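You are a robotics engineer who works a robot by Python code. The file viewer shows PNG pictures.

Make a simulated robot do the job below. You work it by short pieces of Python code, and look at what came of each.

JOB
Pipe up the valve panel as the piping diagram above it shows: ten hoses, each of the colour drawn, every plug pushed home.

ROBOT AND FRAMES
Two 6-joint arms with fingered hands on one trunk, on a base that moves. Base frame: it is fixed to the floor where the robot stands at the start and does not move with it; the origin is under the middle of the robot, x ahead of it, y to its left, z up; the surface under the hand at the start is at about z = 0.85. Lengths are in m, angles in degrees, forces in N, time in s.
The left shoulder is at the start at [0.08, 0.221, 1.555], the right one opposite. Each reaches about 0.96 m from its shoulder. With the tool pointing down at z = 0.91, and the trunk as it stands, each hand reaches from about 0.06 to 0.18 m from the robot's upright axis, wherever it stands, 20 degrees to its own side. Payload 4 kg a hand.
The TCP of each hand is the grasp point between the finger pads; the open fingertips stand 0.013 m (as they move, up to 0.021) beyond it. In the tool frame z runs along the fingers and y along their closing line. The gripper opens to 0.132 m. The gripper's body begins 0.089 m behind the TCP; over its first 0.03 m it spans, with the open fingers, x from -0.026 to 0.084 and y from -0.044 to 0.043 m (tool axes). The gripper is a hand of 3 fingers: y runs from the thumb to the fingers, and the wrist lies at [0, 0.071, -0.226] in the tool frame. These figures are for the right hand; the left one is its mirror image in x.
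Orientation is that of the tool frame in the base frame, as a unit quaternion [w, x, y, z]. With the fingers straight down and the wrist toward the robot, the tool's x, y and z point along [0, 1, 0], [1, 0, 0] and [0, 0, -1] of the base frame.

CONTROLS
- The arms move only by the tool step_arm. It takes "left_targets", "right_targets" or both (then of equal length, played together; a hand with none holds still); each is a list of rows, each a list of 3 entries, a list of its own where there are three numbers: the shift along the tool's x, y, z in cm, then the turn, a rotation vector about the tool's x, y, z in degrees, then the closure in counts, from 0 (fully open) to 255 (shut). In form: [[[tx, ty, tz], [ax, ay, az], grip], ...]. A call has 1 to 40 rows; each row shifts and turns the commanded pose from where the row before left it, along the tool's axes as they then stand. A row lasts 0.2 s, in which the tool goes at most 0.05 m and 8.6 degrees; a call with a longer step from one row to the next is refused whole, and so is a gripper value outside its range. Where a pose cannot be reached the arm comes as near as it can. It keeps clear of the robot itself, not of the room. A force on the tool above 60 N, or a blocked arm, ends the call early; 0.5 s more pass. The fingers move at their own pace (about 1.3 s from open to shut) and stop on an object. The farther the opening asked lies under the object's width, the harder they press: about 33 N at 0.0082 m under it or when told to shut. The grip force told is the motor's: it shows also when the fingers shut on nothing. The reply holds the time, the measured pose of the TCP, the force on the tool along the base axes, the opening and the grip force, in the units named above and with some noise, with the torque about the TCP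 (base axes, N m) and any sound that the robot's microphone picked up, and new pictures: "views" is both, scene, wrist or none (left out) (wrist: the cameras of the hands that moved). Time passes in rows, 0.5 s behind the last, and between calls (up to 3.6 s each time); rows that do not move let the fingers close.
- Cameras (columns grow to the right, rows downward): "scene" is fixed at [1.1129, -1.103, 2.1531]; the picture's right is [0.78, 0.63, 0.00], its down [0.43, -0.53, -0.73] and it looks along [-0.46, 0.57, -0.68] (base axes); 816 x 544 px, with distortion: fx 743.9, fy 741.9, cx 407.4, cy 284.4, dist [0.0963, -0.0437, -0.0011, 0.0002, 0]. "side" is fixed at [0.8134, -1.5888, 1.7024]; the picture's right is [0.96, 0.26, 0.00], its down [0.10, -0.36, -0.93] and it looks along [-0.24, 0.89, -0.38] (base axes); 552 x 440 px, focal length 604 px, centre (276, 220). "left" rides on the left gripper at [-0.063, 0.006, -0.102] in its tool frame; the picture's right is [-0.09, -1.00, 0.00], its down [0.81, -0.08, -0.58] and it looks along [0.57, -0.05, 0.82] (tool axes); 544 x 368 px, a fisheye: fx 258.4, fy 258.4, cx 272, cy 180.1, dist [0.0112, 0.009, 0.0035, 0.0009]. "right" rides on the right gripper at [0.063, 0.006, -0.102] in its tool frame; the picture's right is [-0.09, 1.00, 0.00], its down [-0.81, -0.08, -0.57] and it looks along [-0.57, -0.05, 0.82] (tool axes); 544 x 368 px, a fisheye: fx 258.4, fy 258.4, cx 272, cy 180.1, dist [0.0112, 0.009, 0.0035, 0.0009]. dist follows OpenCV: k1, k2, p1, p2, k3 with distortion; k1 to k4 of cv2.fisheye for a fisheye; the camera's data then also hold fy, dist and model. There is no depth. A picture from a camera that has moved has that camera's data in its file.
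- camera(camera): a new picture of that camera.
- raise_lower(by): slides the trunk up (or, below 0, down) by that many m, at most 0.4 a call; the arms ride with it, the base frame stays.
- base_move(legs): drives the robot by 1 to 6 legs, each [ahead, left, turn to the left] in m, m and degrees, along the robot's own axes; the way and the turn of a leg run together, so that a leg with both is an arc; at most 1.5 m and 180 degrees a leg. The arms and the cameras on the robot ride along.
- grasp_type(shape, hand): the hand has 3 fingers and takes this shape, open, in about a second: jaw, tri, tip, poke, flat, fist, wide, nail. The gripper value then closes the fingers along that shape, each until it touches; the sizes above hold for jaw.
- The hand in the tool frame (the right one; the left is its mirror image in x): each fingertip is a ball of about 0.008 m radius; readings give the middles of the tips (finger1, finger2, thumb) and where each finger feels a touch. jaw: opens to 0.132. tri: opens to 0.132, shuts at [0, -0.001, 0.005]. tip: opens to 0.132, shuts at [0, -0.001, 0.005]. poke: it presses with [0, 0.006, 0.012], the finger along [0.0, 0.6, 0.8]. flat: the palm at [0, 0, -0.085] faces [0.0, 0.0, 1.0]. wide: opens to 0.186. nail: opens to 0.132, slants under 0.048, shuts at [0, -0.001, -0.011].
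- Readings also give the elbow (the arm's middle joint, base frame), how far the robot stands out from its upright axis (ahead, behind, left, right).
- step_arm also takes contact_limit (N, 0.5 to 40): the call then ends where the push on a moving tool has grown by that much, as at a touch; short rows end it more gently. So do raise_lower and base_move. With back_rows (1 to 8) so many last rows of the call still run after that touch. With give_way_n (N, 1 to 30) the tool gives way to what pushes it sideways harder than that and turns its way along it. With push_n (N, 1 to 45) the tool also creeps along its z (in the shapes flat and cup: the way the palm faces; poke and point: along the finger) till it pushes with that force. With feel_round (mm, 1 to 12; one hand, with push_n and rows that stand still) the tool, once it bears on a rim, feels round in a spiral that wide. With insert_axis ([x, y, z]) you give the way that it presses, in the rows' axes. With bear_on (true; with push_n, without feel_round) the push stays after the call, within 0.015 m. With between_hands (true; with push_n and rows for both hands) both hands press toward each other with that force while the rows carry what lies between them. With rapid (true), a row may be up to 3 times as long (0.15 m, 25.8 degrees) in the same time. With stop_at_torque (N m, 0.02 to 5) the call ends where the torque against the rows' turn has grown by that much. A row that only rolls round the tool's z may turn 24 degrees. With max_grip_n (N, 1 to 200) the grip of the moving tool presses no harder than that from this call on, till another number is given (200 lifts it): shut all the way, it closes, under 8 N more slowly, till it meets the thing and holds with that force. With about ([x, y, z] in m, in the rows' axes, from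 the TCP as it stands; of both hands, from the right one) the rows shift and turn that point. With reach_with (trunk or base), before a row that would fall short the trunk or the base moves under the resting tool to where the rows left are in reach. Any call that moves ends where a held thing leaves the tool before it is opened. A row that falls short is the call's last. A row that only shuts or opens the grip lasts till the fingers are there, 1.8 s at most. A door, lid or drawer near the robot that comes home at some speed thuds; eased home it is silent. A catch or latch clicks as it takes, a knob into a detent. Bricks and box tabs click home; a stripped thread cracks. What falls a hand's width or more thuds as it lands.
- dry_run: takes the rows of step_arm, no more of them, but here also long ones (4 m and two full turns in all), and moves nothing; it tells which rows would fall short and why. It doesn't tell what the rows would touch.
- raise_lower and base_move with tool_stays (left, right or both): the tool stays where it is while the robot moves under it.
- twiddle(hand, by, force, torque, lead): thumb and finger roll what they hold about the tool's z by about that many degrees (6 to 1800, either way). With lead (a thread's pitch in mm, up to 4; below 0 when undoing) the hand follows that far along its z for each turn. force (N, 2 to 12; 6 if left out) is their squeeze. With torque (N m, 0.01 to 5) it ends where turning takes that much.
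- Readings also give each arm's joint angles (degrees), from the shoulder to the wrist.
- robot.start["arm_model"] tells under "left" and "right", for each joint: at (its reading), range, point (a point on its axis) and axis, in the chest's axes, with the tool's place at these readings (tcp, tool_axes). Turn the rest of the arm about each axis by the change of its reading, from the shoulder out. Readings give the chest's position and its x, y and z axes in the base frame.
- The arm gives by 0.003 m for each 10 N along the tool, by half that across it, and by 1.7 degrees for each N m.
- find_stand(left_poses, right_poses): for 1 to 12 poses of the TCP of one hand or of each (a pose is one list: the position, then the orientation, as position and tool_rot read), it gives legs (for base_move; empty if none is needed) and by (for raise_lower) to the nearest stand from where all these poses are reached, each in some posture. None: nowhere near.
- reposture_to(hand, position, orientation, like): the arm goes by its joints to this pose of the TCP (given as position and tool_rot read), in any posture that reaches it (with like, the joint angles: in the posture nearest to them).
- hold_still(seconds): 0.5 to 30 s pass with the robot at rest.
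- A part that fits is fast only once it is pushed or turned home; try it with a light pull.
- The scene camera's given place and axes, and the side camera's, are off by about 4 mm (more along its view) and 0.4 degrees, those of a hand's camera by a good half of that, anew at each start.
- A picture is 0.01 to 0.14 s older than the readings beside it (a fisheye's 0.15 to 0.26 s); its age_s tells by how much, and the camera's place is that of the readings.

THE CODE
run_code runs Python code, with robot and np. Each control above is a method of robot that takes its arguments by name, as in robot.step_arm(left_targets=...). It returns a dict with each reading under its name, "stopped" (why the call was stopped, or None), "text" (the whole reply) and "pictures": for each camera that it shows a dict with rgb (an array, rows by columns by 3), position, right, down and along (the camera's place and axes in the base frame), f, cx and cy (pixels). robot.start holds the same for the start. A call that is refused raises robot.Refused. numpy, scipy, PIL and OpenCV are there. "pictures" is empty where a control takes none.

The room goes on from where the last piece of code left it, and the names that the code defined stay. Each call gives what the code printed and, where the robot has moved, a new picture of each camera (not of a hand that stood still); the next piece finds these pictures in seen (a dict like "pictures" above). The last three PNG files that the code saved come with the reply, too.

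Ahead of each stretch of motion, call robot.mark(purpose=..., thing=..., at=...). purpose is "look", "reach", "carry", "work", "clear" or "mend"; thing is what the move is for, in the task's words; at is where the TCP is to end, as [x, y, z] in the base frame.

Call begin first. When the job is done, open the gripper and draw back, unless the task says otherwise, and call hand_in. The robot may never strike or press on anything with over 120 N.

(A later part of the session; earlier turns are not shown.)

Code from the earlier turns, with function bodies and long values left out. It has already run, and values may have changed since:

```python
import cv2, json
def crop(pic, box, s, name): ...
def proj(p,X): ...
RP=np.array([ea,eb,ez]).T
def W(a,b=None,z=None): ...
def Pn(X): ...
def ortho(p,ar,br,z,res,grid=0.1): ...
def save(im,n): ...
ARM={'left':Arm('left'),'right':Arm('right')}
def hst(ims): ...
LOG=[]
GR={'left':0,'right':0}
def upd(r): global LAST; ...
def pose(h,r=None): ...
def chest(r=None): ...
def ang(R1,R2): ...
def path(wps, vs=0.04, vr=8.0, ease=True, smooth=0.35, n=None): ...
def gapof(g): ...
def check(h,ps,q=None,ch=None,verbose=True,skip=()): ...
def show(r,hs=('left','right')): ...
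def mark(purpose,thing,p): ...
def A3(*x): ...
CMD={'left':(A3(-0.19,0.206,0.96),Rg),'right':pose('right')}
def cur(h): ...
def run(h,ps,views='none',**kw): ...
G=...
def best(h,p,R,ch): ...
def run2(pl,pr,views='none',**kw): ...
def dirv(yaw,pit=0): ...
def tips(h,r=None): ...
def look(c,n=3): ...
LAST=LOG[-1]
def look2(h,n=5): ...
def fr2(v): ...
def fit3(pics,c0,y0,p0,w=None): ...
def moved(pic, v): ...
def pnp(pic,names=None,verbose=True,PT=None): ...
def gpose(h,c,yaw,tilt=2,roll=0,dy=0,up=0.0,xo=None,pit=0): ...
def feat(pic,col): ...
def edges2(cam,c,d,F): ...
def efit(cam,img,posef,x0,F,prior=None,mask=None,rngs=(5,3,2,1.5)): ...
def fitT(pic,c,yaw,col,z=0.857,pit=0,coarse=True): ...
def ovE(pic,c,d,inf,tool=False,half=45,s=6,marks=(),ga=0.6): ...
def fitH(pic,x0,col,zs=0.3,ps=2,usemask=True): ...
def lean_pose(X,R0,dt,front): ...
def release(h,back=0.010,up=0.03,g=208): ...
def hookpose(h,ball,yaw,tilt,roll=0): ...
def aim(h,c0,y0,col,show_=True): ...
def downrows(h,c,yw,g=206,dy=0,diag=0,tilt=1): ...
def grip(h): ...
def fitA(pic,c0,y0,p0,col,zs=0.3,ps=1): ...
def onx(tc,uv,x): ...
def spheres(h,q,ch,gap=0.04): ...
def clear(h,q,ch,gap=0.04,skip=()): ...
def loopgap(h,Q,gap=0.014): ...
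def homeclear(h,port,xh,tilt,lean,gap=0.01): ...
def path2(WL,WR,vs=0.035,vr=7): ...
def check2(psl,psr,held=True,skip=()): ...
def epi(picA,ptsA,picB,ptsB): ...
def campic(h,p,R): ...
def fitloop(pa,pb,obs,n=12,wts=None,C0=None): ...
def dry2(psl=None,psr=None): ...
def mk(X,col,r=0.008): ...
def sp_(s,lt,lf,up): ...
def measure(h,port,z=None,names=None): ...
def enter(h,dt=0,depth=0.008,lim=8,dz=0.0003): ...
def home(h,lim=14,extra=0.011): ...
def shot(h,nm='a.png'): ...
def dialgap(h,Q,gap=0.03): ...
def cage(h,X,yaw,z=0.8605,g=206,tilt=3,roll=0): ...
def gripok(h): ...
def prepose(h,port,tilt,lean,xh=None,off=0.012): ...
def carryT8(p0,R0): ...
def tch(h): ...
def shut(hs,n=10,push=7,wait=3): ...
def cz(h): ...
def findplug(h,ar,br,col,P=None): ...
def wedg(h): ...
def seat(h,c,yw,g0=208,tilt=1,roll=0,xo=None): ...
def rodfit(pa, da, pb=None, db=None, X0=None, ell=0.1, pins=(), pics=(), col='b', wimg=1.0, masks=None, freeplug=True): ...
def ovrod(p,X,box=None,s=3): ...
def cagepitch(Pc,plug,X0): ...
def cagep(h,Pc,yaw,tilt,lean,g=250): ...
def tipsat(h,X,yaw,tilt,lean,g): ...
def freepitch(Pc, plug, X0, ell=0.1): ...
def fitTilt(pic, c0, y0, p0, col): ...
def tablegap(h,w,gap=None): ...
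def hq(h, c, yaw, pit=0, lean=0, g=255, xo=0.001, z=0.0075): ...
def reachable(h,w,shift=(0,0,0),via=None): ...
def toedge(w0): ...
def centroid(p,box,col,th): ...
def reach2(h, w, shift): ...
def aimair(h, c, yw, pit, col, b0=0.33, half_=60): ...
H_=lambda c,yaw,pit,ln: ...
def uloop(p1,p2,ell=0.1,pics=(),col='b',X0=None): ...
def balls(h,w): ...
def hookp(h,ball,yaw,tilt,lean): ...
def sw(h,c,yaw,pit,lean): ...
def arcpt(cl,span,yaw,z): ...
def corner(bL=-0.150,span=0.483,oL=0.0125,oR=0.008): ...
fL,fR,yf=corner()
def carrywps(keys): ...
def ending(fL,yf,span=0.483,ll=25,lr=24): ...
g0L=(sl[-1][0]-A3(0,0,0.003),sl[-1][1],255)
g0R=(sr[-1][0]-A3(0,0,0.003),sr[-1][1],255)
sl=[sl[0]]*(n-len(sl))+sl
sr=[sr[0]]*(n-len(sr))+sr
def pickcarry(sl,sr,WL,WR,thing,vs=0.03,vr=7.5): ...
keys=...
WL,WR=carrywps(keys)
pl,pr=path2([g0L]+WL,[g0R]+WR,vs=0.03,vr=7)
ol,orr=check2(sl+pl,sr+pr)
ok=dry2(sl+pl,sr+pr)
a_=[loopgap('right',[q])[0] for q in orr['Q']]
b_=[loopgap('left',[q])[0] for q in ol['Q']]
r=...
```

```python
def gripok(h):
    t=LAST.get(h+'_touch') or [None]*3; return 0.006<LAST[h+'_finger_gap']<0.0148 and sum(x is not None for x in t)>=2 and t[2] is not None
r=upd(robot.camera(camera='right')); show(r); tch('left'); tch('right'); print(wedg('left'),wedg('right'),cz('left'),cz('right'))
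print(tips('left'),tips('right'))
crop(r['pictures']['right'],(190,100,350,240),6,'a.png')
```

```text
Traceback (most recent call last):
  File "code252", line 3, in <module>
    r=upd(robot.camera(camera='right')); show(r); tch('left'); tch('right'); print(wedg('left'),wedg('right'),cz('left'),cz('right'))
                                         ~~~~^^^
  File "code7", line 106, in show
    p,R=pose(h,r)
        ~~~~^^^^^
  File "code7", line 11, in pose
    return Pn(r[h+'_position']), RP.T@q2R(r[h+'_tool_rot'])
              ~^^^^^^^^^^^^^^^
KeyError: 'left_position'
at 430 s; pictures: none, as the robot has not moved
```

```python
LOG.pop(); pic=r['pictures']['right']
r=upd(robot.hold_still(seconds=0.5)); show(r); tch('left'); tch('right'); print(wedg('left'),wedg('right'),cz('left'),cz('right'))
print(tips('left'),tips('right'))
crop(pic,(190,100,350,240),6,'a.png')
```

```text
left p [-0.2769 -0.1573  0.8646] F [-0.8761 -1.0404  4.6   ] M [-0.0192  0.0114  0.02  ] gap 0.0135 gf 8.1 q [   6.8   19.8   50.7    5.2 -106.9    9.5]
right p [ 0.1966 -0.158   0.8673] F [0.594  0.7397 4.3   ] M [0.039  0.0133 0.01  ] gap 0.0119 gf 5.4 q [   0.9   16.2   56.6   12.1 -106.5   21.2]
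t 430.2 chest [-0.0071 -0.644   1.5847] {'stopped': None, 'left_mean force': [-0.44, 0.12, 4.4], 'left_touch': [[-0.0109, 0.0077, 0.0046], [0.0121, 0.0062, 0.0067], [-0.0004, -0.0067, 0.0053]], 'right_mean force': [1.18, -0.4, 3.74], 'right_touch': [[0.0107, 0.0075, 0.0077], [-0.0124, 0.0076, 0.0088], [-0.0009, -0.0056, 0.0063]]}
left gap 13.5 gf 8.1 tips [[12.5, 3.8], [13.8, 5.2], [-14.2, 3.2]] d [[0.5, -4.8, 0.8], [0.3, -7.6, 1.5], [0.2, 7.5, 2.1]]  
right gap 11.9 gf 5.4 tips [[12.8, 5.1], [14.9, 4.9], [-13.5, 3.0]] d [[-1.6, -5.3, 2.6], [-0.2, -7.3, 3.9], [-0.8, 7.9, 3.3]]  
12.977923824997914 24.89672416623906 5.4750000000000005 7.275
[[-0.2698 -0.1418  0.8613]
 [-0.2924 -0.1473  0.8604]
 [-0.2723 -0.1705  0.8606]] [[ 0.19   -0.1413  0.863 ]
 [ 0.2136 -0.1482  0.8637]
 [ 0.192  -0.1704  0.8633]]
at 430 s; pictures: scene, side, a.png
```

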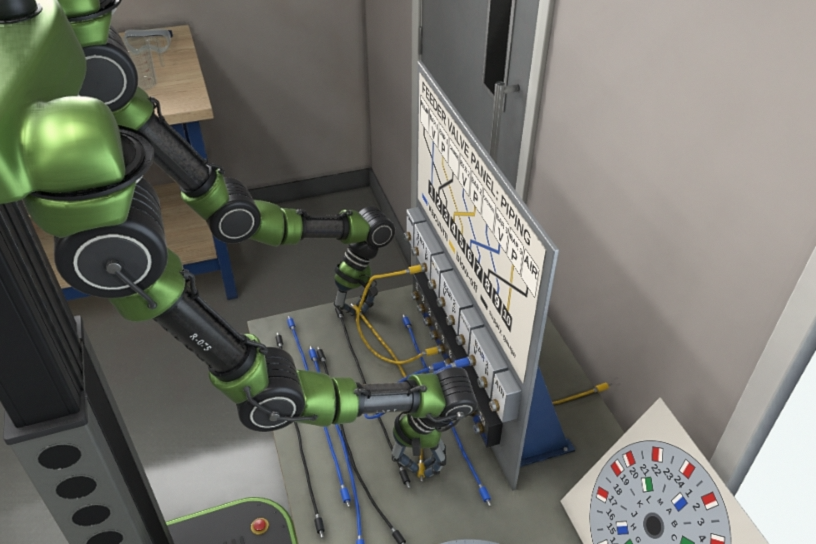

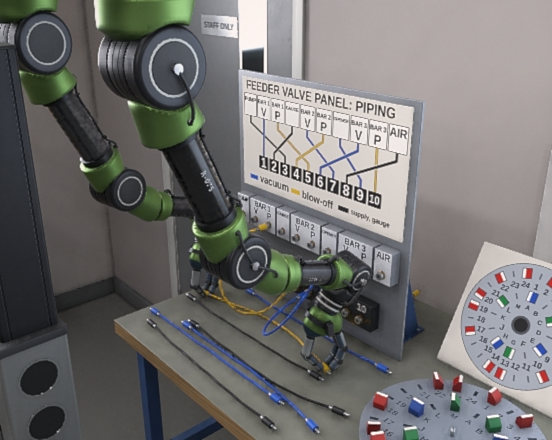

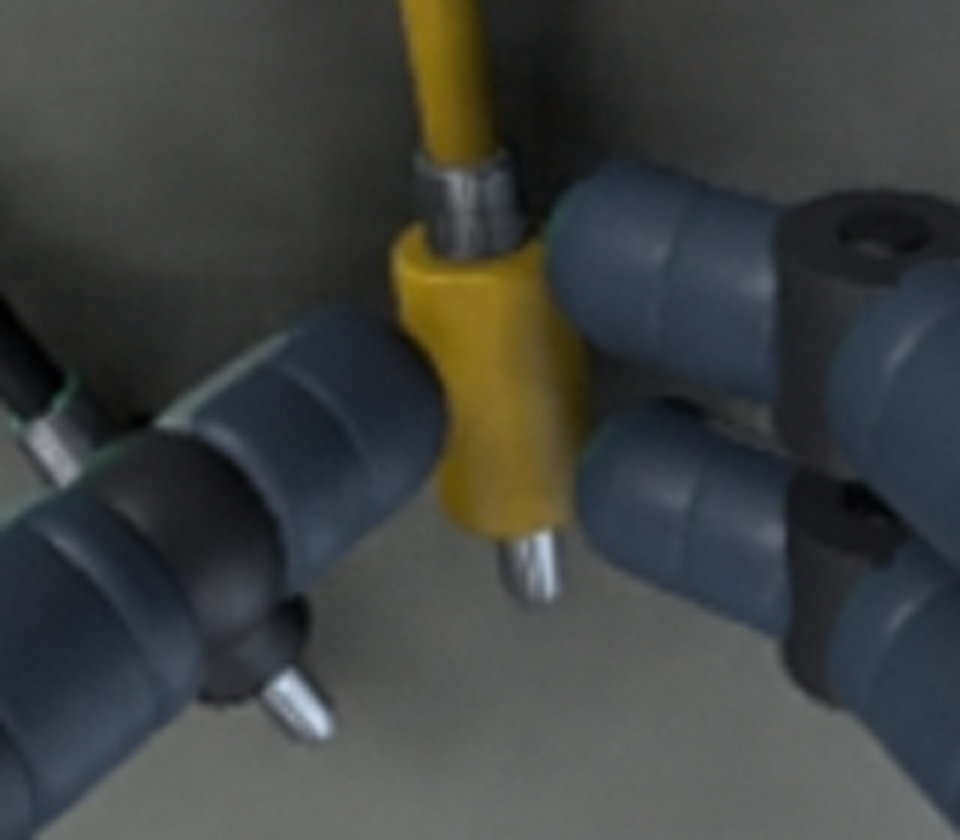

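```python
h='right'; p,R=pose(h); mark('reach','yellow hose, right plug: seat the fingers lower',p-A3(0,0,0.003))
Z=[0,0,0]
r=upd(robot.step_arm(right_targets=[[Z,Z,214],[Z,Z,214],[Z,Z,214],[Z,Z,255]],push_n=6,max_grip_n=8)); GR[h]=255; CMD[h]=pose(h); tch(h); print(wedg(h),pose(h)[0],tips(h)[:,2],LAST['right_contact_force'])
def docarry(WL,WR,thing,vs=0.03,vr=7):
    pl,pr=path2([cur('left')]+WL,[cur('right')]+WR,vs=vs,vr=vr)
    mark('carry',thing+' to the corner of the table, plugs over the edges',pr[-1][0]); r=run2(pl,pr,views='wrist'); show(r); tch('left'); tch('right'); print(wedg('left'),wedg('right')); return r
if gripok('left') and gripok('right') and wedg('right')<26: r=docarry(WL,WR,'yellow hose')
```

```text
right gap 12.0 gf 7.9 tips [[12.0, 4.8], [13.3, 4.6], [-13.9, 3.3]] d [[-1.4, -5.9, 0.2], [-0.2, -6.1, 1.1], [1.8, 3.1, 3.3]]  
26.435869060260668 [ 0.1979 -0.159   0.8637] [0.8596 0.8602 0.8595] [-0.8, -1.4, 4.3]
at 433 s; pictures: scene, side
```

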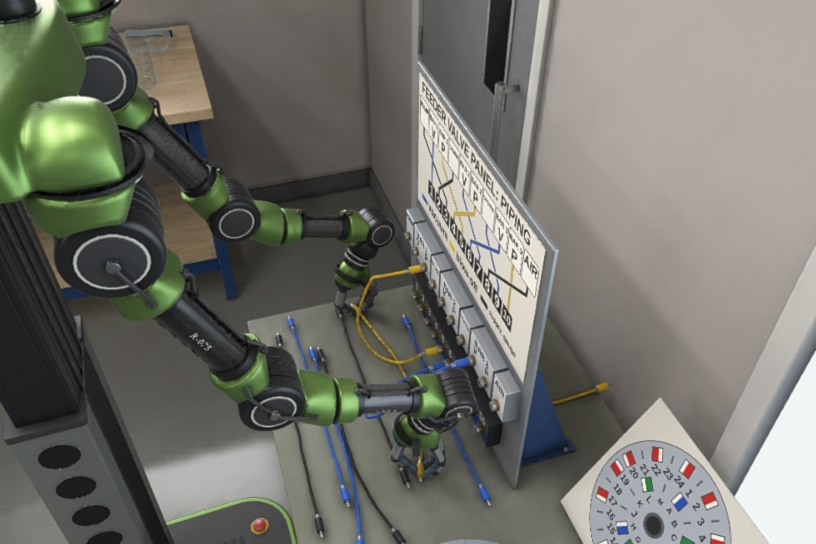

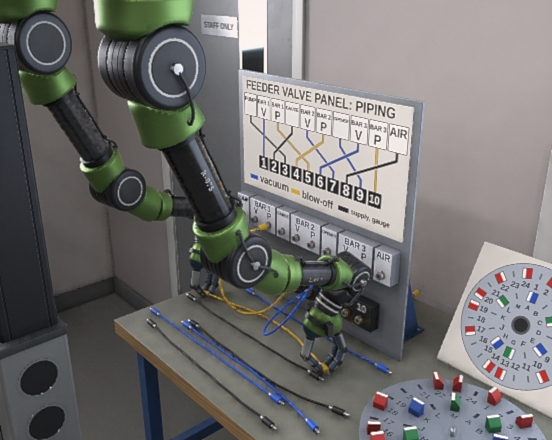

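```python
r=docarry(WL,WR,'yellow hose')
```

```text
left p [-0.2787 -0.1645  0.9066] F [0.6426 0.2951 0.1   ] M [-0.0144 -0.0331  0.    ] gap 0.0 gf 3.3 q [   3.7    7.7   75.9   -6.4 -110.2   -4.7]
right p [ 0.1814 -0.2788  0.9077] F [ 0.6127  0.1569 -0.6   ] M [-0.0331  0.0144  0.02  ] gap 0.0121 gf 8.1 q [  -6.5  -12.4   97.8   10.9 -106.6   32.2]
t 435.0 chest [-0.0071 -0.644   1.5847] {'stopped': 'stopped in row 10 (left hand): the held thing left the tool; the commanded pose is now the measured one', 'right_touch': [[0.0115, 0.006, 0.0043], [-0.0122, 0.0069, 0.0058], [0.0, -0.0069, 0.0052]], "left joints allow a turn about the tool's z of": [160.0, -180.0], "right joints allow a turn about the tool's z of": [120.0, -210.0], 'stopped in row 10 (left hand)': 'the held thing left the tool; the commanded pose is now the measured one'}
left gap 0.0 gf 3.3 tips [[6.4, 4.6], [7.9, 4.9], [-7.8, 4.1]] d [None, None, None]  stopped in row 10 (left hand): the held thing left the tool; the commanded pose is now the measured one
right gap 12.1 gf 8.1 tips [[12.0, 4.8], [13.3, 4.6], [-13.9, 3.3]] d [[-1.1, -6.0, -0.5], [-0.6, -6.4, 1.2], [-0.2, 7.0, 1.9]]  stopped in row 10 (left hand): the held thing left the tool; the commanded pose is now the measured one
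99 9.056922027457901
at 436 s; pictures: scene, right, left, side
```

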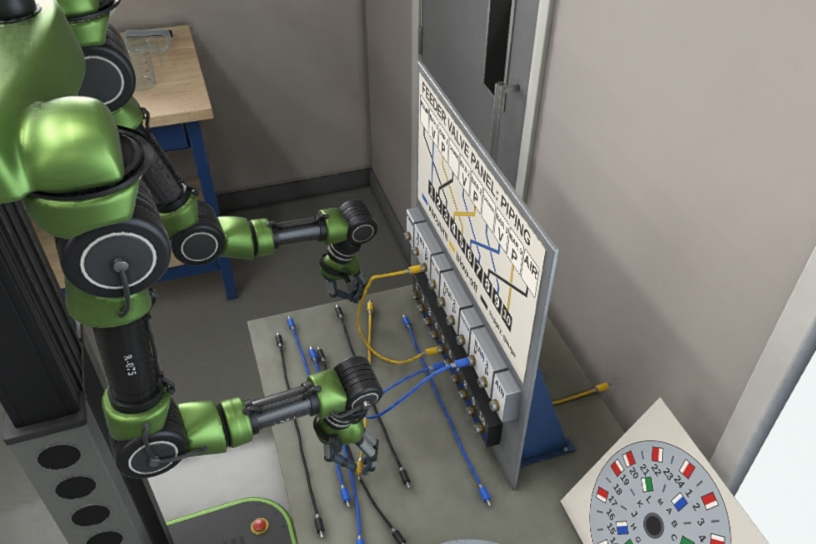

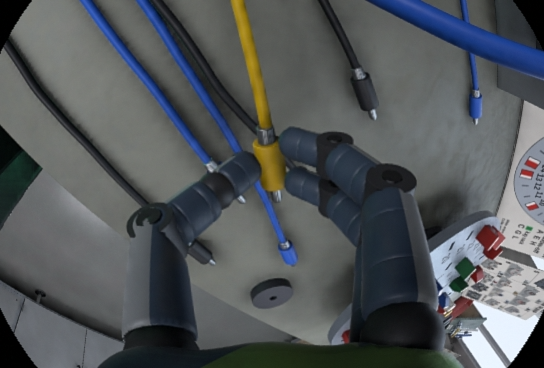

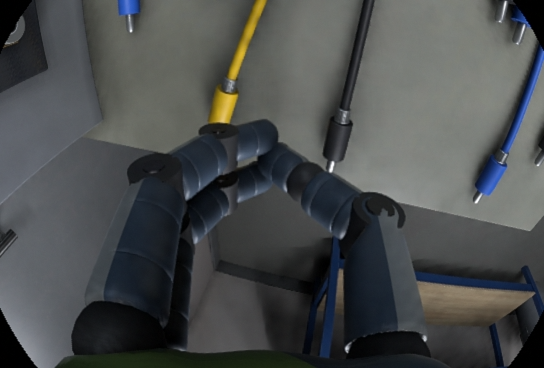

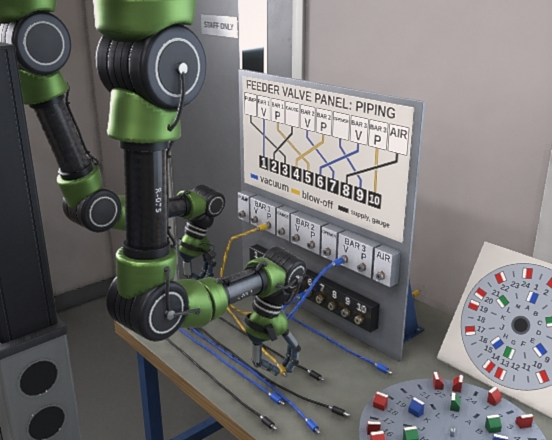

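```python
PL=look2('left',5); S1=look('scene',5); D1=look('side',5)
save(hst([ortho(PL,(-0.38,-0.1),(-0.30,-0.02),0.857,0.0005,0.05),ortho(S1,(-0.38,0.25),(-0.35,-0.02),0.857,0.0007,0.05)]),'a.png')
c,yw,inf=fitT(PL,A3(-0.27,-0.13,0.857),175,'y'); print(c,yw,inf['bloom'],inf['rms']); save(ovE(PL,c,dirv(yw),inf,half=50,s=6),'b.png')
crop(S1,(330,250,480,420),6,'c.png')
```

```text
[-0.2759 -0.1214  0.857 ] 164.32140783452866 0.76 0.38
at 436 s; pictures: a.png, b.png, c.png
```

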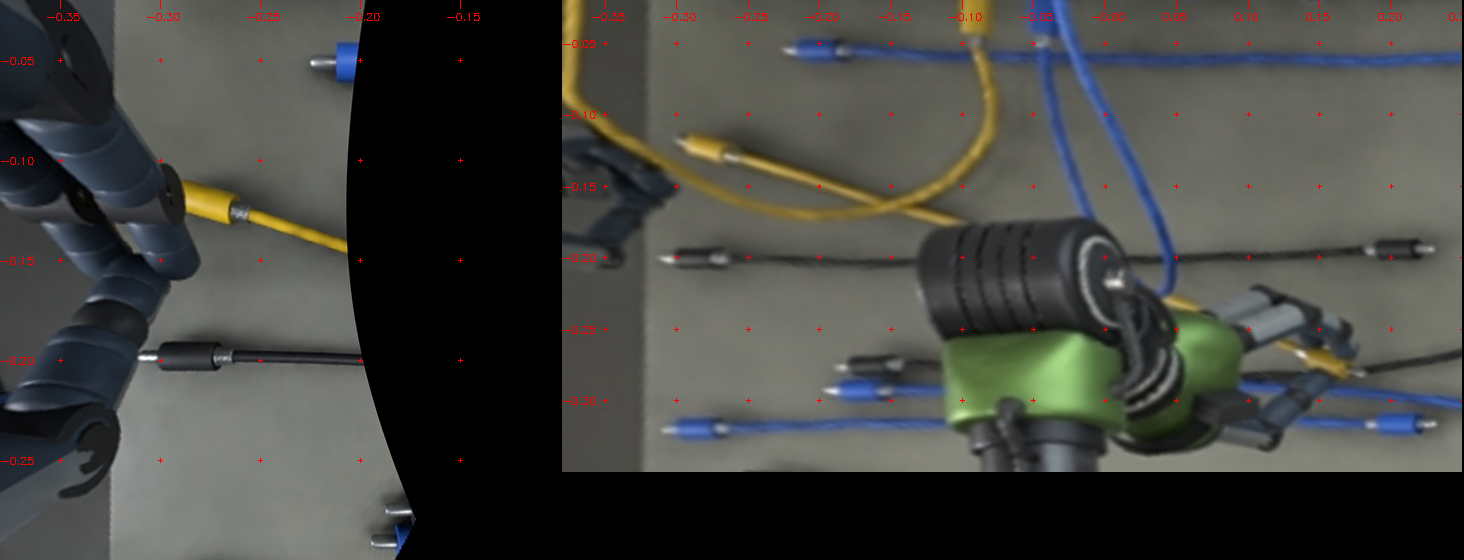

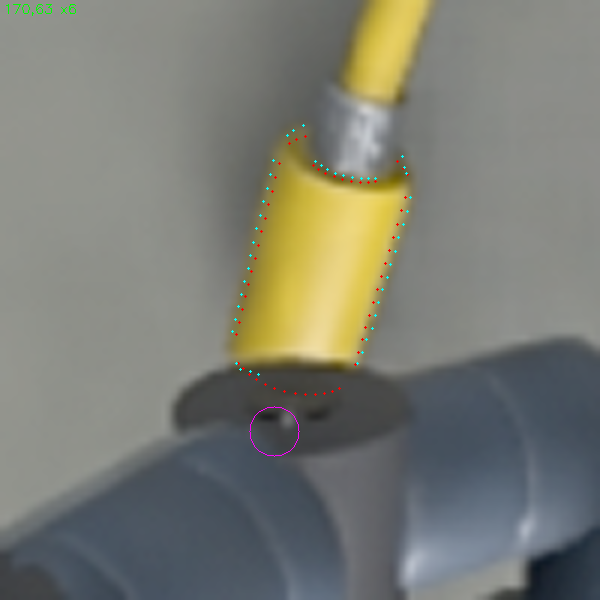

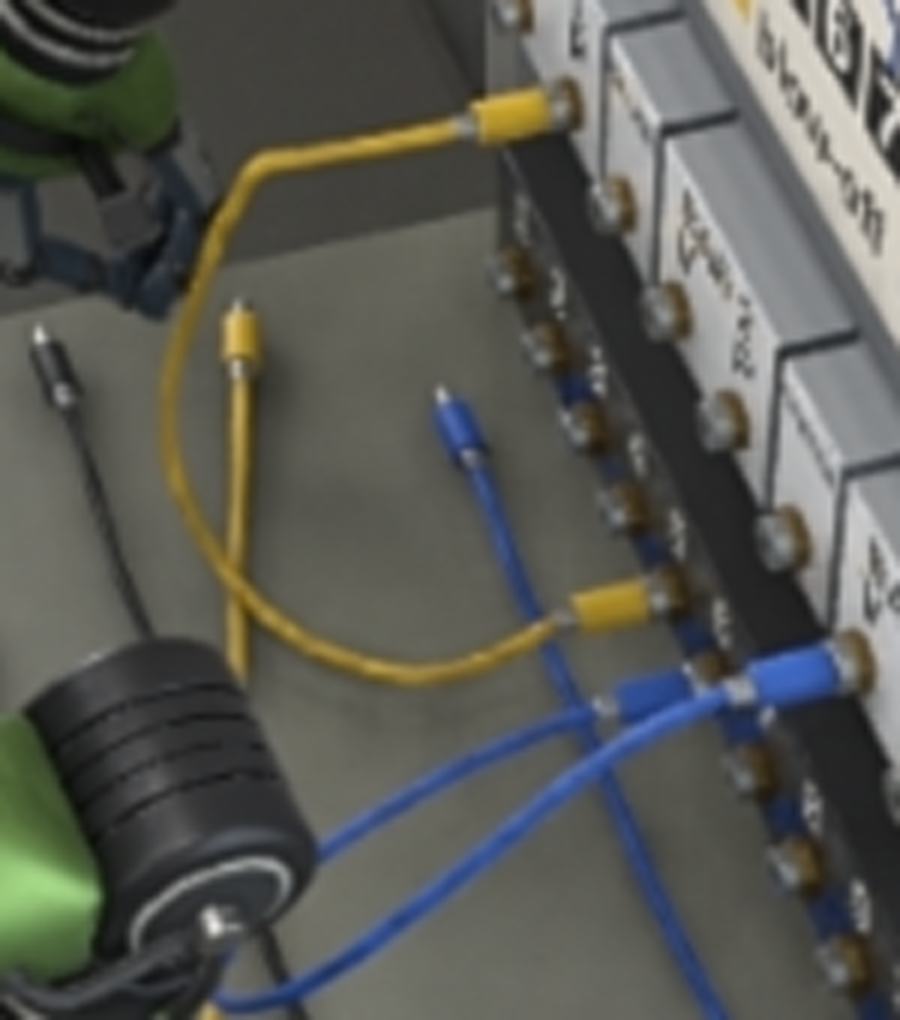

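```python
cL,yL=c.copy(),yw
for yw_ in(164,172):
  for pit in(0,-6,-12):
    for lean in(6,10,14):
        w=hq('left',cL+A3(0,0,0.001),yw_,pit,lean,210,0.001,0.0075); q=best('left',w[0],w[1],chest()); B=w[0]+np.array([[-0.012,0.014,0.005],[0.012,0.014,0.005],[0,-0.014,0.0035]])@w[1].T
        print(yw_,pit,lean,int(ARM['left'].margin(q)),clear('left',q,chest(),0.024),loopgap('left',[q])[:2],np.round((B[:,2]-B[:,2].min())*1000,1))
```

```text
164 0 6 14 (-0.01, 'wrist', 'T1') (0.023, 'cam') [1.4 1.4 0. ]
164 0 10 15 (0.0048, 'wrist', 'T1') (0.022, 'cam') [3.4 3.4 0. ]
164 0 14 17 (0.0202, 'wrist', 'T1') (0.022, 'cam') [5.3 5.3 0. ]
164 -6 6 15 (-0.0183, 'wrist', 'T1') (0.034, 'cam') [2.7 0.2 0. ]
164 -6 10 15 (-0.0021, 'wrist', 'T1') (0.034, 'cam') [4.6 2.1 0. ]
164 -6 14 17 (0.0142, 'wrist', 'T1') (0.034, 'cam') [6.5 4.  0. ]
164 -12 6 17 (-0.0204, 'wrist', 'topblk') (0.046, 'cam') [5.  0.  1.1]
164 -12 10 16 (-0.0041, 'wrist', 'topblk') (0.046, 'cam') [5.8 0.8 0. ]
164 -12 14 17 (0.0123, 'wrist', 'topblk') (0.046, 'cam') [7.7 2.7 0. ]
172 0 6 14 (-0.0128, 'wrist', 'T1') (0.026, 'cam') [1.4 1.4 0. ]
172 0 10 15 (0.0033, 'wrist', 'T1') (0.022, 'cam') [3.4 3.4 0. ]
172 0 14 16 (0.0195, 'wrist', 'T1') (0.02, 'cam') [5.3 5.3 0. ]
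172 -6 6 14 (-0.015, 'wrist', 'T1') (0.035, 'cam') [2.7 0.2 0. ]
172 -6 10 15 (0.0011, 'wrist', 'T1') (0.033, 'cam') [4.6 2.1 0. ]
172 -6 14 16 (0.0173, 'wrist', 'T1') (0.031, 'cam') [6.5 4.  0. ]
172 -12 6 16 (-0.0132, 'wrist', 'topblk') (0.047, 'cam') [5.  0.  1.1]
172 -12 10 15 (0.0027, 'wrist', 'topblk') (0.045, 'cam') [5.8 0.8 0. ]
172 -12 14 16 (0.0189, 'wrist', 'topblk') (0.044, 'cam') [7.7 2.7 0. ]
at 436 s; pictures: none, as the robot has not moved
```

```python
def tpose(h,c,yw,lean=0,pit=1,xo=0.001,g=219,zb=0.8605):
    # table grip: lowest fingertip ball at zb, the middle between the tips over the plug
    R=hq(h,c,yw,pit,lean)[1]; sx=1 if h=='left' else -1; e=gapof(g)/2+0.0075
    p=np.array(c,float)-R@A3(sx*xo,-0.0005,0.0045); B=p+np.array([[0.012,e,0.005],[-0.012,e,0.005],[0,-e,0.0037]])@R.T
    return (p+A3(0,0,zb-B[:,2].min()),R,g)
def seat2(h,c,yw,lean=0,pit=1,g0=208,xo=0.001):
    p,R,g=tpose(h,c,yw,lean,pit,xo); return path([cur(h),(p+A3(0,0,0.009),R,g0)],vs=0.01,ease=False)+[(p+A3(0,0,0.003),R,g0+7),(p,R,g)]
h='left'; w=tpose(h,cL,yL,11.5); hov=(w[0]+A3(0,-0.002,0.024),w[1],203)
ps=path([cur(h),(A3(-0.279,-0.145,0.903),w[1],215),hov],vs=0.014); ps=ps+[hov]
o=check(h,ps); print(loopgap(h,o['Q']))
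cR_=CMD['right'][0]+CMD['right'][1]@A3(-0.001,-0.001,0.0067); print(cR_,np.linalg.norm(cR_-cL),np.degrees(np.arctan2(*(cR_-cL)[1::-1])))
fL,fR,yf=corner(bL=-0.135,span=0.484); print(fL,fR,yf)
keys=[((-0.284,-0.124,0.861,161,2,13),(-20,0.480,0.915,-21,9,18)),
      ((-0.306,-0.130,0.866,153,4,19),(-28,0.480,0.912,-28,11,21)),
      ((fL[0]+0.007,fL[1]-0.001,0.868,180+yf+2,4,24),(yf+2,0.482,0.893,yf+2,8,23)),
      ((fL[0]+0.001,fL[1],0.863,180+yf,2,25),(yf+0.2,0.483,0.870,yf,3,24)),
      ((fL[0],fL[1],0.857,180+yf,-1,25),(yf,0.484,0.8565,yf,-1,24))]
WL,WR=carrywps(keys)
pl,pr=path2([(w[0],w[1],255)]+WL,[cur('right')]+WR,vs=0.03,vr=7)
ol,orr=check2(ps+pl,[cur('right')]*len(ps)+pr); ok=dry2(ps+pl,[cur('right')]*len(ps)+pr)
if ok and o['clear']>0.005 and ol['clear']>0.005:
    mark('mend','yellow hose, left plug that slipped',w[0]); r=run(h,ps); cL,yL,im=aim(h,cL,yL,'y'); save(im,'a.png')
    sl=seat2(h,cL,yL,11.5); o=check(h,sl)
    if o['clear']>0.004:
        r=run(h,sl); r=shut((h,),n=8,push=5,wait=2); tch(h); print(wedg(h),pose(h)[0],tips(h)[:,2]); tch('right'); print(wedg('right'))
        if gripok(h) and gripok('right'): r=docarry(WL,WR,'yellow hose')
```

```text
left n 7 ikerr 0.0000 margin 5.1@0 [   4.    9.   74.   -7. -110.   -7.] maxstep 6 clear 0.018 wrist-topblk@5 end [   3.   17.   61.  -11. -104.  -20.]
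(0.014, 'cam', 'h3', 0, array([-0.174, -0.164,  0.997]))
[ 0.1829 -0.2784  0.901 ] 0.48689591466215837 -18.899385937319103
[-0.339 -0.135  0.857] [ 0.0447 -0.43    0.857 ] -37.55365712746744
left n 19 ikerr 0.0000 margin 5.1@0 [   4.    9.   74.   -7. -110.   -7.] maxstep 7 clear 0.015 wrist-T1@7 end [ 17.  12.  63. -12. -84. -53.]
right n 19 ikerr 0.0000 margin 5.2@8 [ -14.  -12.   99.    7. -110.   38.] maxstep 8 clear 0.085 hand-table@18 end [-58. -22.  97.  17. -73.  92.]
arms ((np.float64(0.132), 'elbow', 'wrist'), 15) loops (0.014, 'cam', 'h3', 0, array([-0.174, -0.164,  0.997])) (0.039, 'finger', 'h8', 8, array([ 0.122, -0.22 ,  0.975]))
span [0.478 0.483 0.485 0.481 0.482 0.483 0.484] max 0.486
left row max 2.4 cm 5.9 deg; right row max 2.7 cm 4.5 deg; 
dry: every row is in reach
left plug [-0.2754 -0.1212  0.857 ] 164.2 bloom 0.8 rms 0.34 tool [ 2.3 -4.2 36.4]
left n 4 ikerr 0.0000 margin 12.2@0 [   3.   17.   59.  -10. -103.  -20.] maxstep 4 clear 0.013 wrist-T1@3 end [  3.  19.  53. -10. -99. -19.]
left gap 10.0 gf 4.8 tips [[11.5, 5.7], [13.5, 4.8], [-13.2, 3.8]] d [[1.3, -4.9, 2.6], [-0.3, -6.7, 3.8], [0.8, 8.0, 2.8]]  
24.022853982737097 [-0.2762 -0.1209  0.8664] [0.863  0.8646 0.86  ]
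right gap 12.3 gf 8.4 tips [[12.0, 4.8], [13.3, 4.6], [-13.9, 3.3]] d [[-1.9, -5.7, 0.3], [-0.7, -5.8, 1.3], [-0.4, 5.8, 2.0]]  
13.424340378648932
left p [-0.3403 -0.1391  0.8666] F [-0.7453  0.2335  4.5   ] M [-0.0336 -0.0217  0.01  ] gap 0.0095 gf 5.0 q [ 17.3  11.   64.4 -11.9 -84.9 -53.8]
right p [ 0.0426 -0.4302  0.8654] F [ 0.6015 -0.5641  0.    ] M [ 0.0168  0.0108 -0.01  ] gap 0.0123 gf 8.1 q [-58.6 -22.4  97.7  16.6 -72.7  92.1]
t 443.4 chest [-0.0066 -0.6455  1.5855] {'stopped': None, 'left_touch': [[-0.0123, 0.0056, 0.0073], [0.0116, 0.0062, 0.0068], [0.0005, -0.0065, 0.0057]], 'right_touch': [[0.0108, 0.0059, 0.0046], [-0.0121, 0.0065, 0.006], [-0.0013, -0.0076, 0.0049]], "left joints allow a turn about the tool's z of": [100.0, -240.0], "right joints allow a turn about the tool's z of": [50.0, -80.0]}
left gap 9.5 gf 5.0 tips [[11.5, 5.7], [12.3, 5.3], [-12.4, 4.0]] d [[0.0, -5.9, 1.6], [-0.7, -6.1, 1.5], [0.2, 5.9, 1.7]]  
right gap 12.3 gf 8.1 tips [[12.0, 4.8], [13.3, 4.6], [-13.9, 3.3]] d [[-1.8, -6.1, -0.2], [-0.5, -6.8, 1.4], [-1.5, 6.3, 1.6]]  
15.283772254069913 9.56395548681557
at 443 s; pictures: scene, right, left, side, a.png
```

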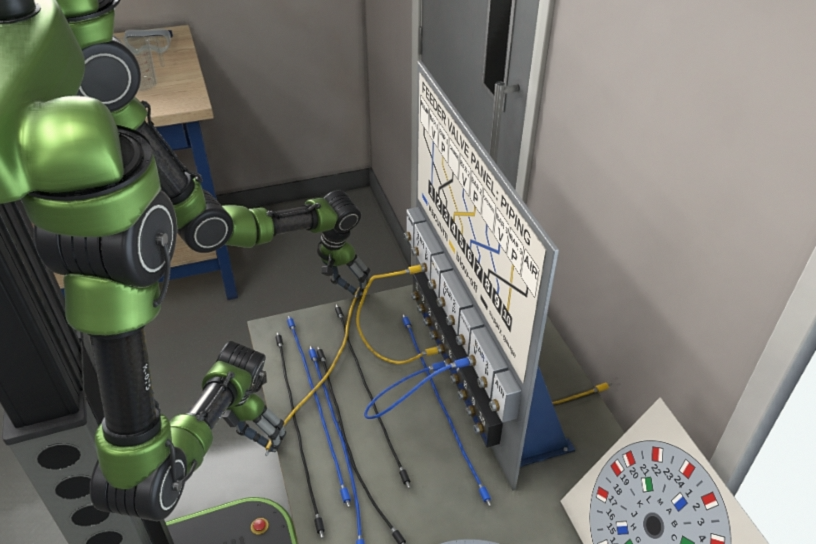

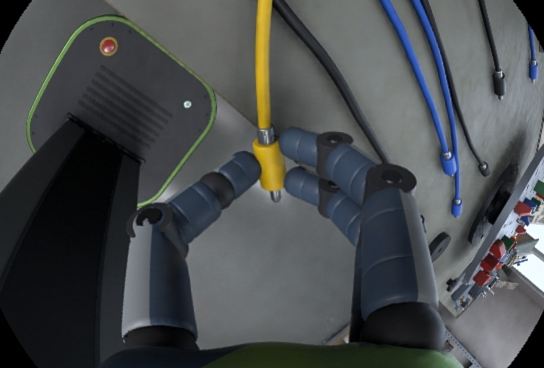

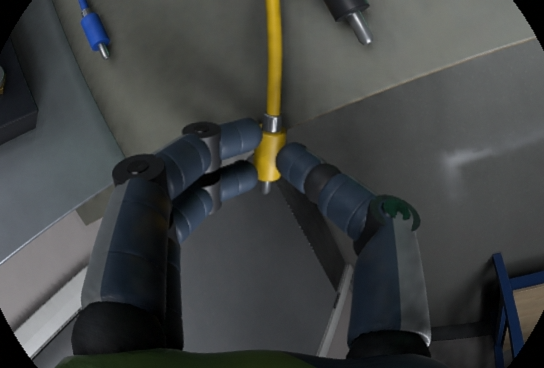

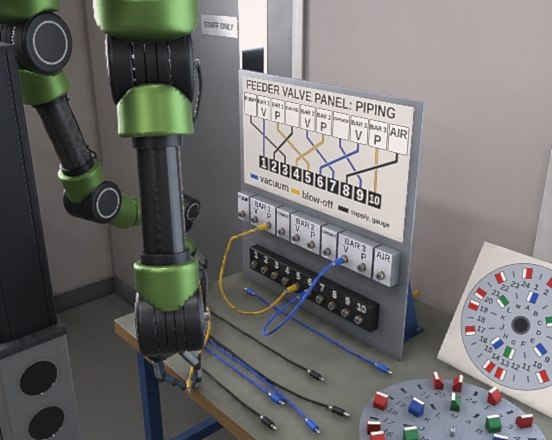

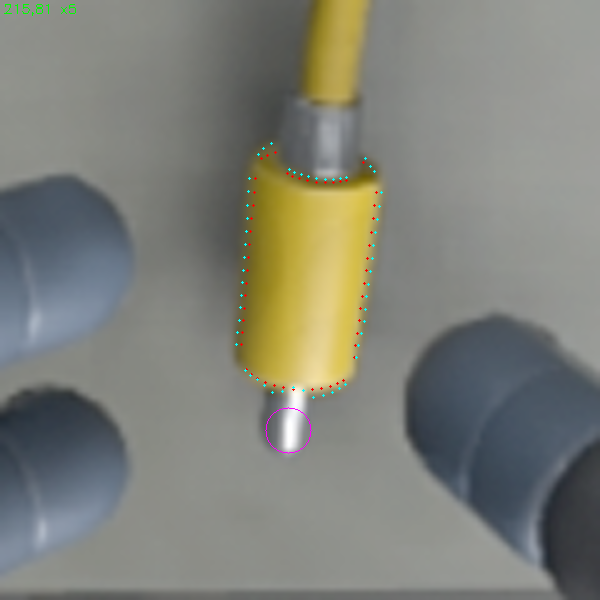

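```python
def openat(h,g=198,thing='',dz=0.0):
    p,R=pose(h)[0],CMD[h][1]; F=np.array(LAST[h+'_contact_force'])@RP; CMD[h]=(p-F*0.0003,R); p=p+A3(0,0,dz)
    mark('reach',thing+': open for a deeper grip',p); return [(p,R,g+14),(p,R,g),(p,R,g)]
h='left'; r=run(h,openat(h,198,'yellow hose, left plug'),views='wrist'); show(r,(h,)); tch('right')
```

```text
left p [-0.3384 -0.1389  0.8659] F [0.1139 0.1924 0.6   ] M [-0.0192  0.0114  0.01  ] gap 0.0306 gf 0.1 q [ 17.3  11.   64.3 -11.9 -84.9 -53.7]
t 445.0 chest [-0.0066 -0.645   1.5854] {'stopped': None, 'left_mean force': [0.22, -0.17, -0.07], 'right_mean force': [-0.26, -0.03, 0.69], 'right_touch': [[0.0111, 0.005, 0.0063], [-0.0122, 0.0049, 0.0056], [-0.0002, -0.0078, 0.0068]], "left joints allow a turn about the tool's z of": [100.0, -240.0]}
right gap 10.7 gf 8.0 tips [[10.7, 3.9], [11.3, 3.2], [-14.2, 4.3]] d [[-1.3, -5.7, 2.4], [-0.5, -6.4, 2.4], [0.0, 6.4, 2.5]]
at 445 s; pictures: scene, left, side
```

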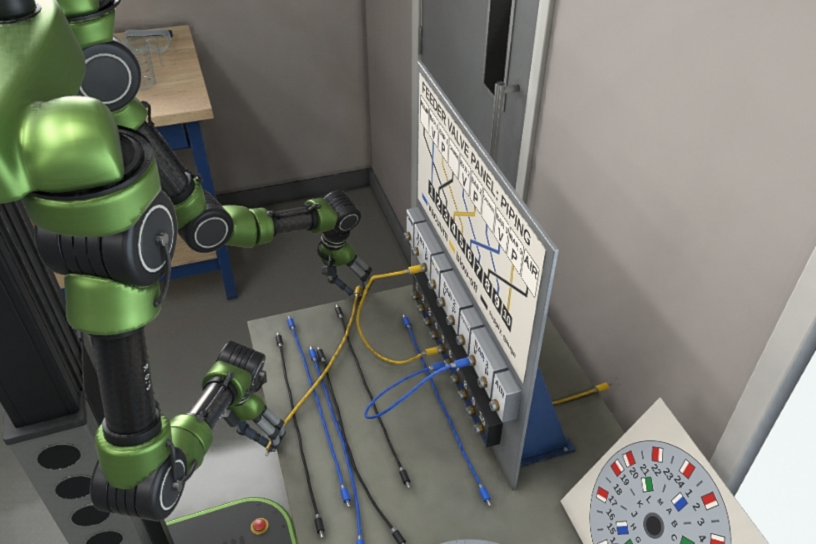

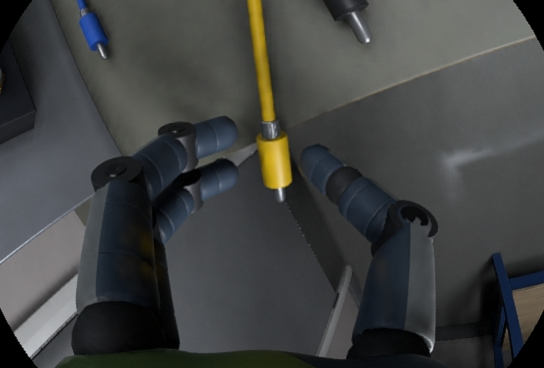

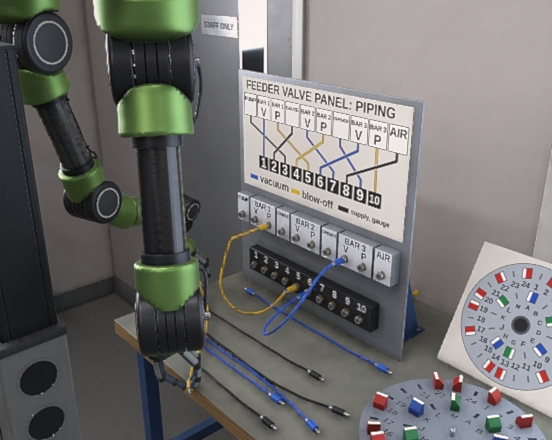

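```python
c,yw,pit,im=aimair('left',A3(-0.341,-0.136,0.856),150,-3,'y',b0=0.6); save(im,'a.png')
w=hq('left',c,yw,pit,25,198,0.005,0.0033); print(w[0]-pose('left')[0],tablegap('left',w),tablegap('left',w,0.011))
```

```text
left tool [ -0.5  -3.1   2.1 -13.3   1.5] [(np.float64(10.3), np.float64(1.85), 0.31), (np.float64(4.4), np.float64(1.01), 0.34), (np.float64(2.7), np.float64(0.76), 0.36), (np.float64(2.1), np.float64(0.67), 0.36)] plug [-0.3408 -0.1411  0.8633] yaw 153.9 pitch -8.0
[ 0.0014 -0.0047  0.0015] (0.0082, 'tip') (0.0069, 'tip')
at 445 s; pictures: a.png
```

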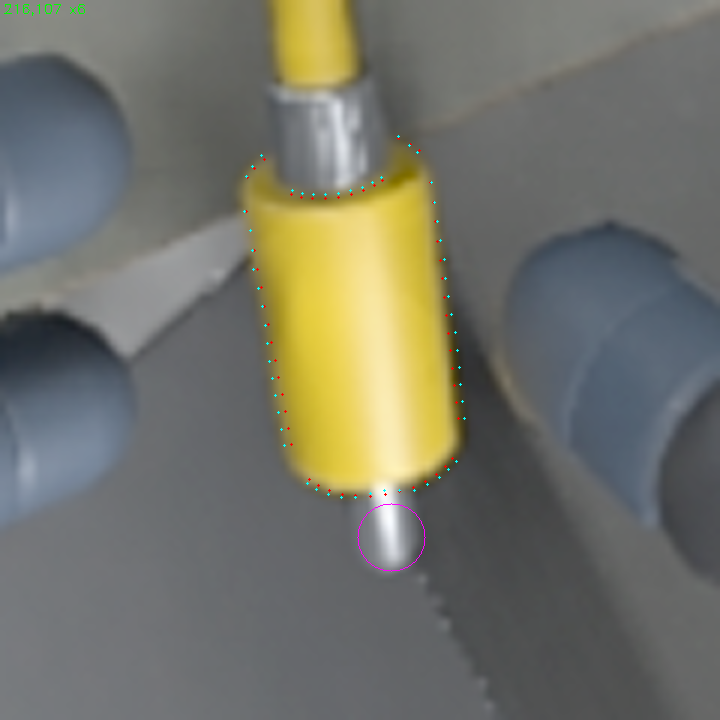

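```python
S1=look('scene',9); PL=look2('left',5); camp=Pn(PL['position']); ray_=(c-camp)/np.linalg.norm(c-camp)
cands=[c+ray_*t for t in(0,0.005,0.010)]; print(np.round(cands,4))
box=(335,272,385,322); im=cv2.resize(G(S1['rgb'],0.8)[box[1]:box[3],box[0]:box[2]],None,fx=16,fy=16,interpolation=cv2.INTER_CUBIC)
for X,col in zip(cands,((255,0,0),(0,255,0),(0,0,255))):
    for s in(-0.013,0,0.013):
        q=proj(S1,W(X+s*dirv(yw,pit))); cv2.circle(im,tuple(int(v) for v in (q-box[:2]+0.5)*16),3,col,-1)
cK,yK,inf=fitT(look2('left',3),A3(-0.287,-0.2,0.857),180,'k'); print(cK,yK,inf['bloom'],inf['rms'])
for s in(-0.013,0,0.013):
    q=proj(S1,W(A3(-0.2865,-0.198,0.857)+s*dirv(180))); cv2.circle(im,tuple(int(v) for v in (q-box[:2]+0.5)*16),3,(255,0,255),-1)
save(im,'a.png'); crop(PL,(190,0,380,220),4,'b.png')
```

```text
[[-0.3408 -0.1411  0.8633]
 [-0.3418 -0.1384  0.8593]
 [-0.3428 -0.1357  0.8552]]
[-0.2877 -0.2011  0.857 ] 174.3192405517044 1.34 0.85
at 445 s; pictures: a.png, b.png
```

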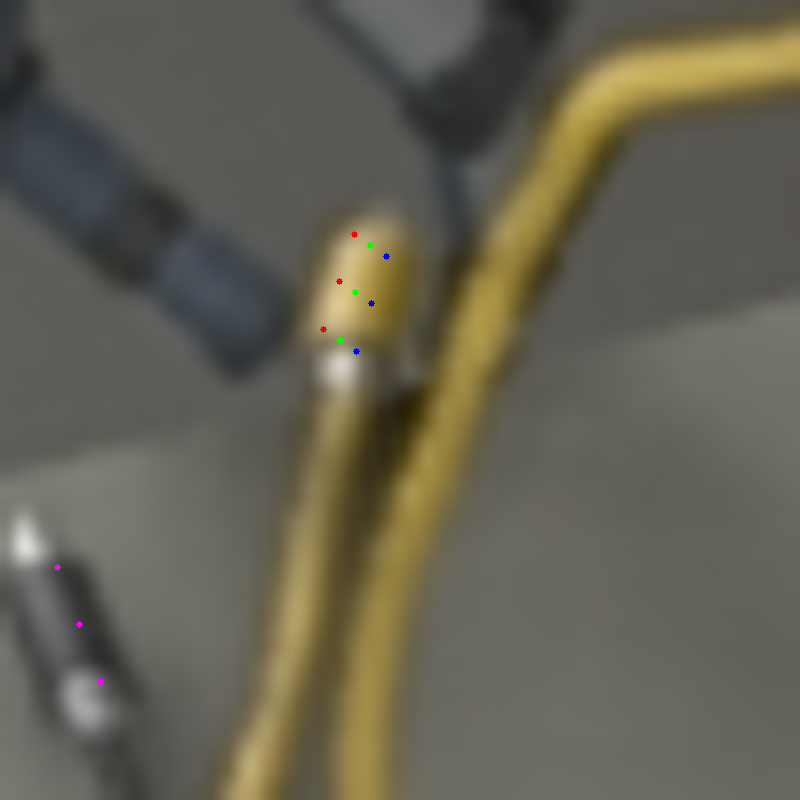

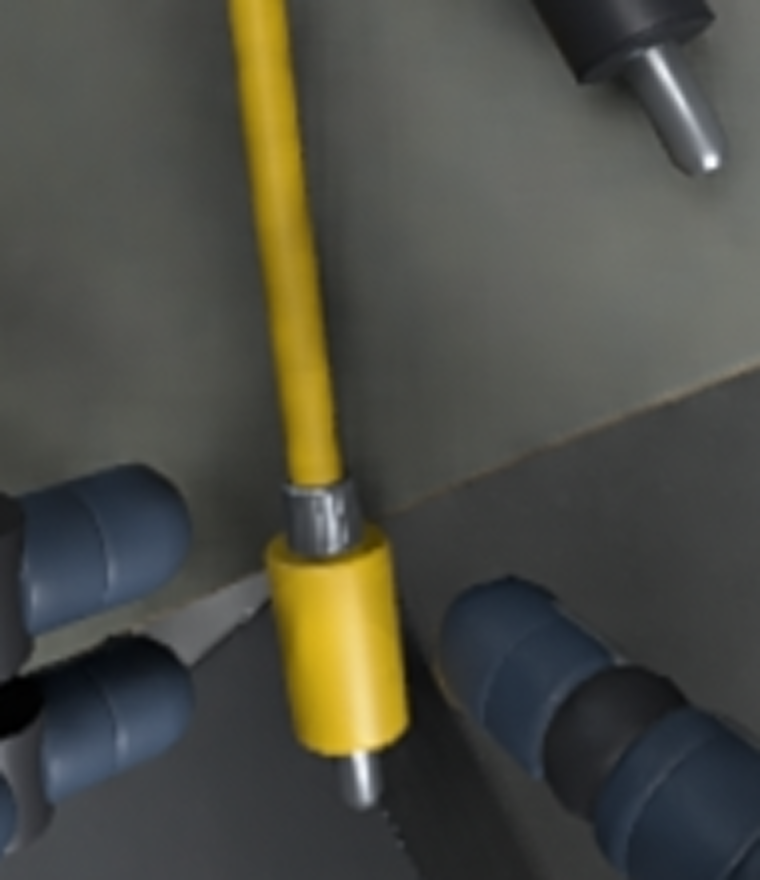

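```python
h='left'; c,yw,im=aim(h,(-0.3423,-0.137),154,'y')
def deep(h,c,yw,pit,lean,g0=198,n=13,xo=0.005,z=0.0033,thing='plug'):
    w=hq(h,c,yw,pit,lean,g0,xo,z); print('tablegap open/shut',tablegap(h,w),tablegap(h,w,0.011),'move',np.round((w[0]-CMD[h][0])*1000,1),round(ang(w[1],CMD[h][1]),1))
    ps=path([cur(h),w],vs=0.006,vr=6,ease=False)+[(w[0],w[1],222),(w[0],w[1],255)]
    return ps
ps=deep(h,c+A3(0,0,0.0003),yw-3,-2,26); o=check(h,ps)
w=ps[-1]
if tablegap(h,w,0.011)[0]>-0.0005:
    mark('reach','yellow hose, left plug: deep grip',w[0]); r=run(h,ps,max_grip_n=13,views='wrist'); tch(h); print(wedg(h),cz(h)); show(r,(h,))
    if gripok(h) and wedg(h)<10:
        r=run('right',openat('right',198,'yellow hose, right plug'),views='wrist'); tch(h)
```

```text
left plug [-0.3429 -0.1366  0.857 ] 157.0 bloom 1.21 rms 0.6 tool [ 4.  -3.6  8.7]
tablegap open/shut (0.0083, 'tip') (0.0043, 'tip') move [ 1.3 -0.  -5.7] 11.7
left n 4 ikerr 0.0000 margin 29.3@1 [ 17.  11.  63.  -8. -86. -43.] maxstep 5 clear 0.077 hand-table@1 end [ 17.  11.  63.  -8. -86. -43.]
left gap 13.5 gf 12.8 tips [[14.5, 5.2], [14.7, 5.4], [-12.5, 3.4]] d [[4.2, -5.7, -2.4], [-1.4, -6.6, -1.4], [1.2, 6.0, -0.9]]  
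-12.967829460504289 2.95
left p [-0.339  -0.1384  0.8595] F [ 0.2951 -0.6426 -0.3   ] M [ 0.0138 -0.003   0.01  ] gap 0.0135 gf 12.8 q [ 17.7  10.2  64.2  -8.2 -85.8 -43.3]
t 447.7 chest [-0.0066 -0.6453  1.5854] {'stopped': None, 'left_mean force': [0.0, 0.15, 0.04], 'left_touch': [[-0.0079, 0.0088, 0.0028], [0.011, 0.0081, 0.004], [0.0013, -0.0065, 0.0025]], 'right_mean force': [-0.41, -0.06, 0.97], 'right_touch': [[0.0115, 0.0051, 0.0061], [-0.0117, 0.0057, 0.006], [0.0003, -0.0069, 0.0073]], "left joints allow a turn about the tool's z of": [100.0, -220.0]}
left gap 13.0 gf 12.8 tips [[14.5, 5.2], [14.0, 5.5], [-12.5, 3.4]] d [[3.9, -5.7, -2.8], [-1.2, -6.2, -0.5], [1.1, 6.7, -0.2]]
at 449 s; pictures: scene, right, left, side
```

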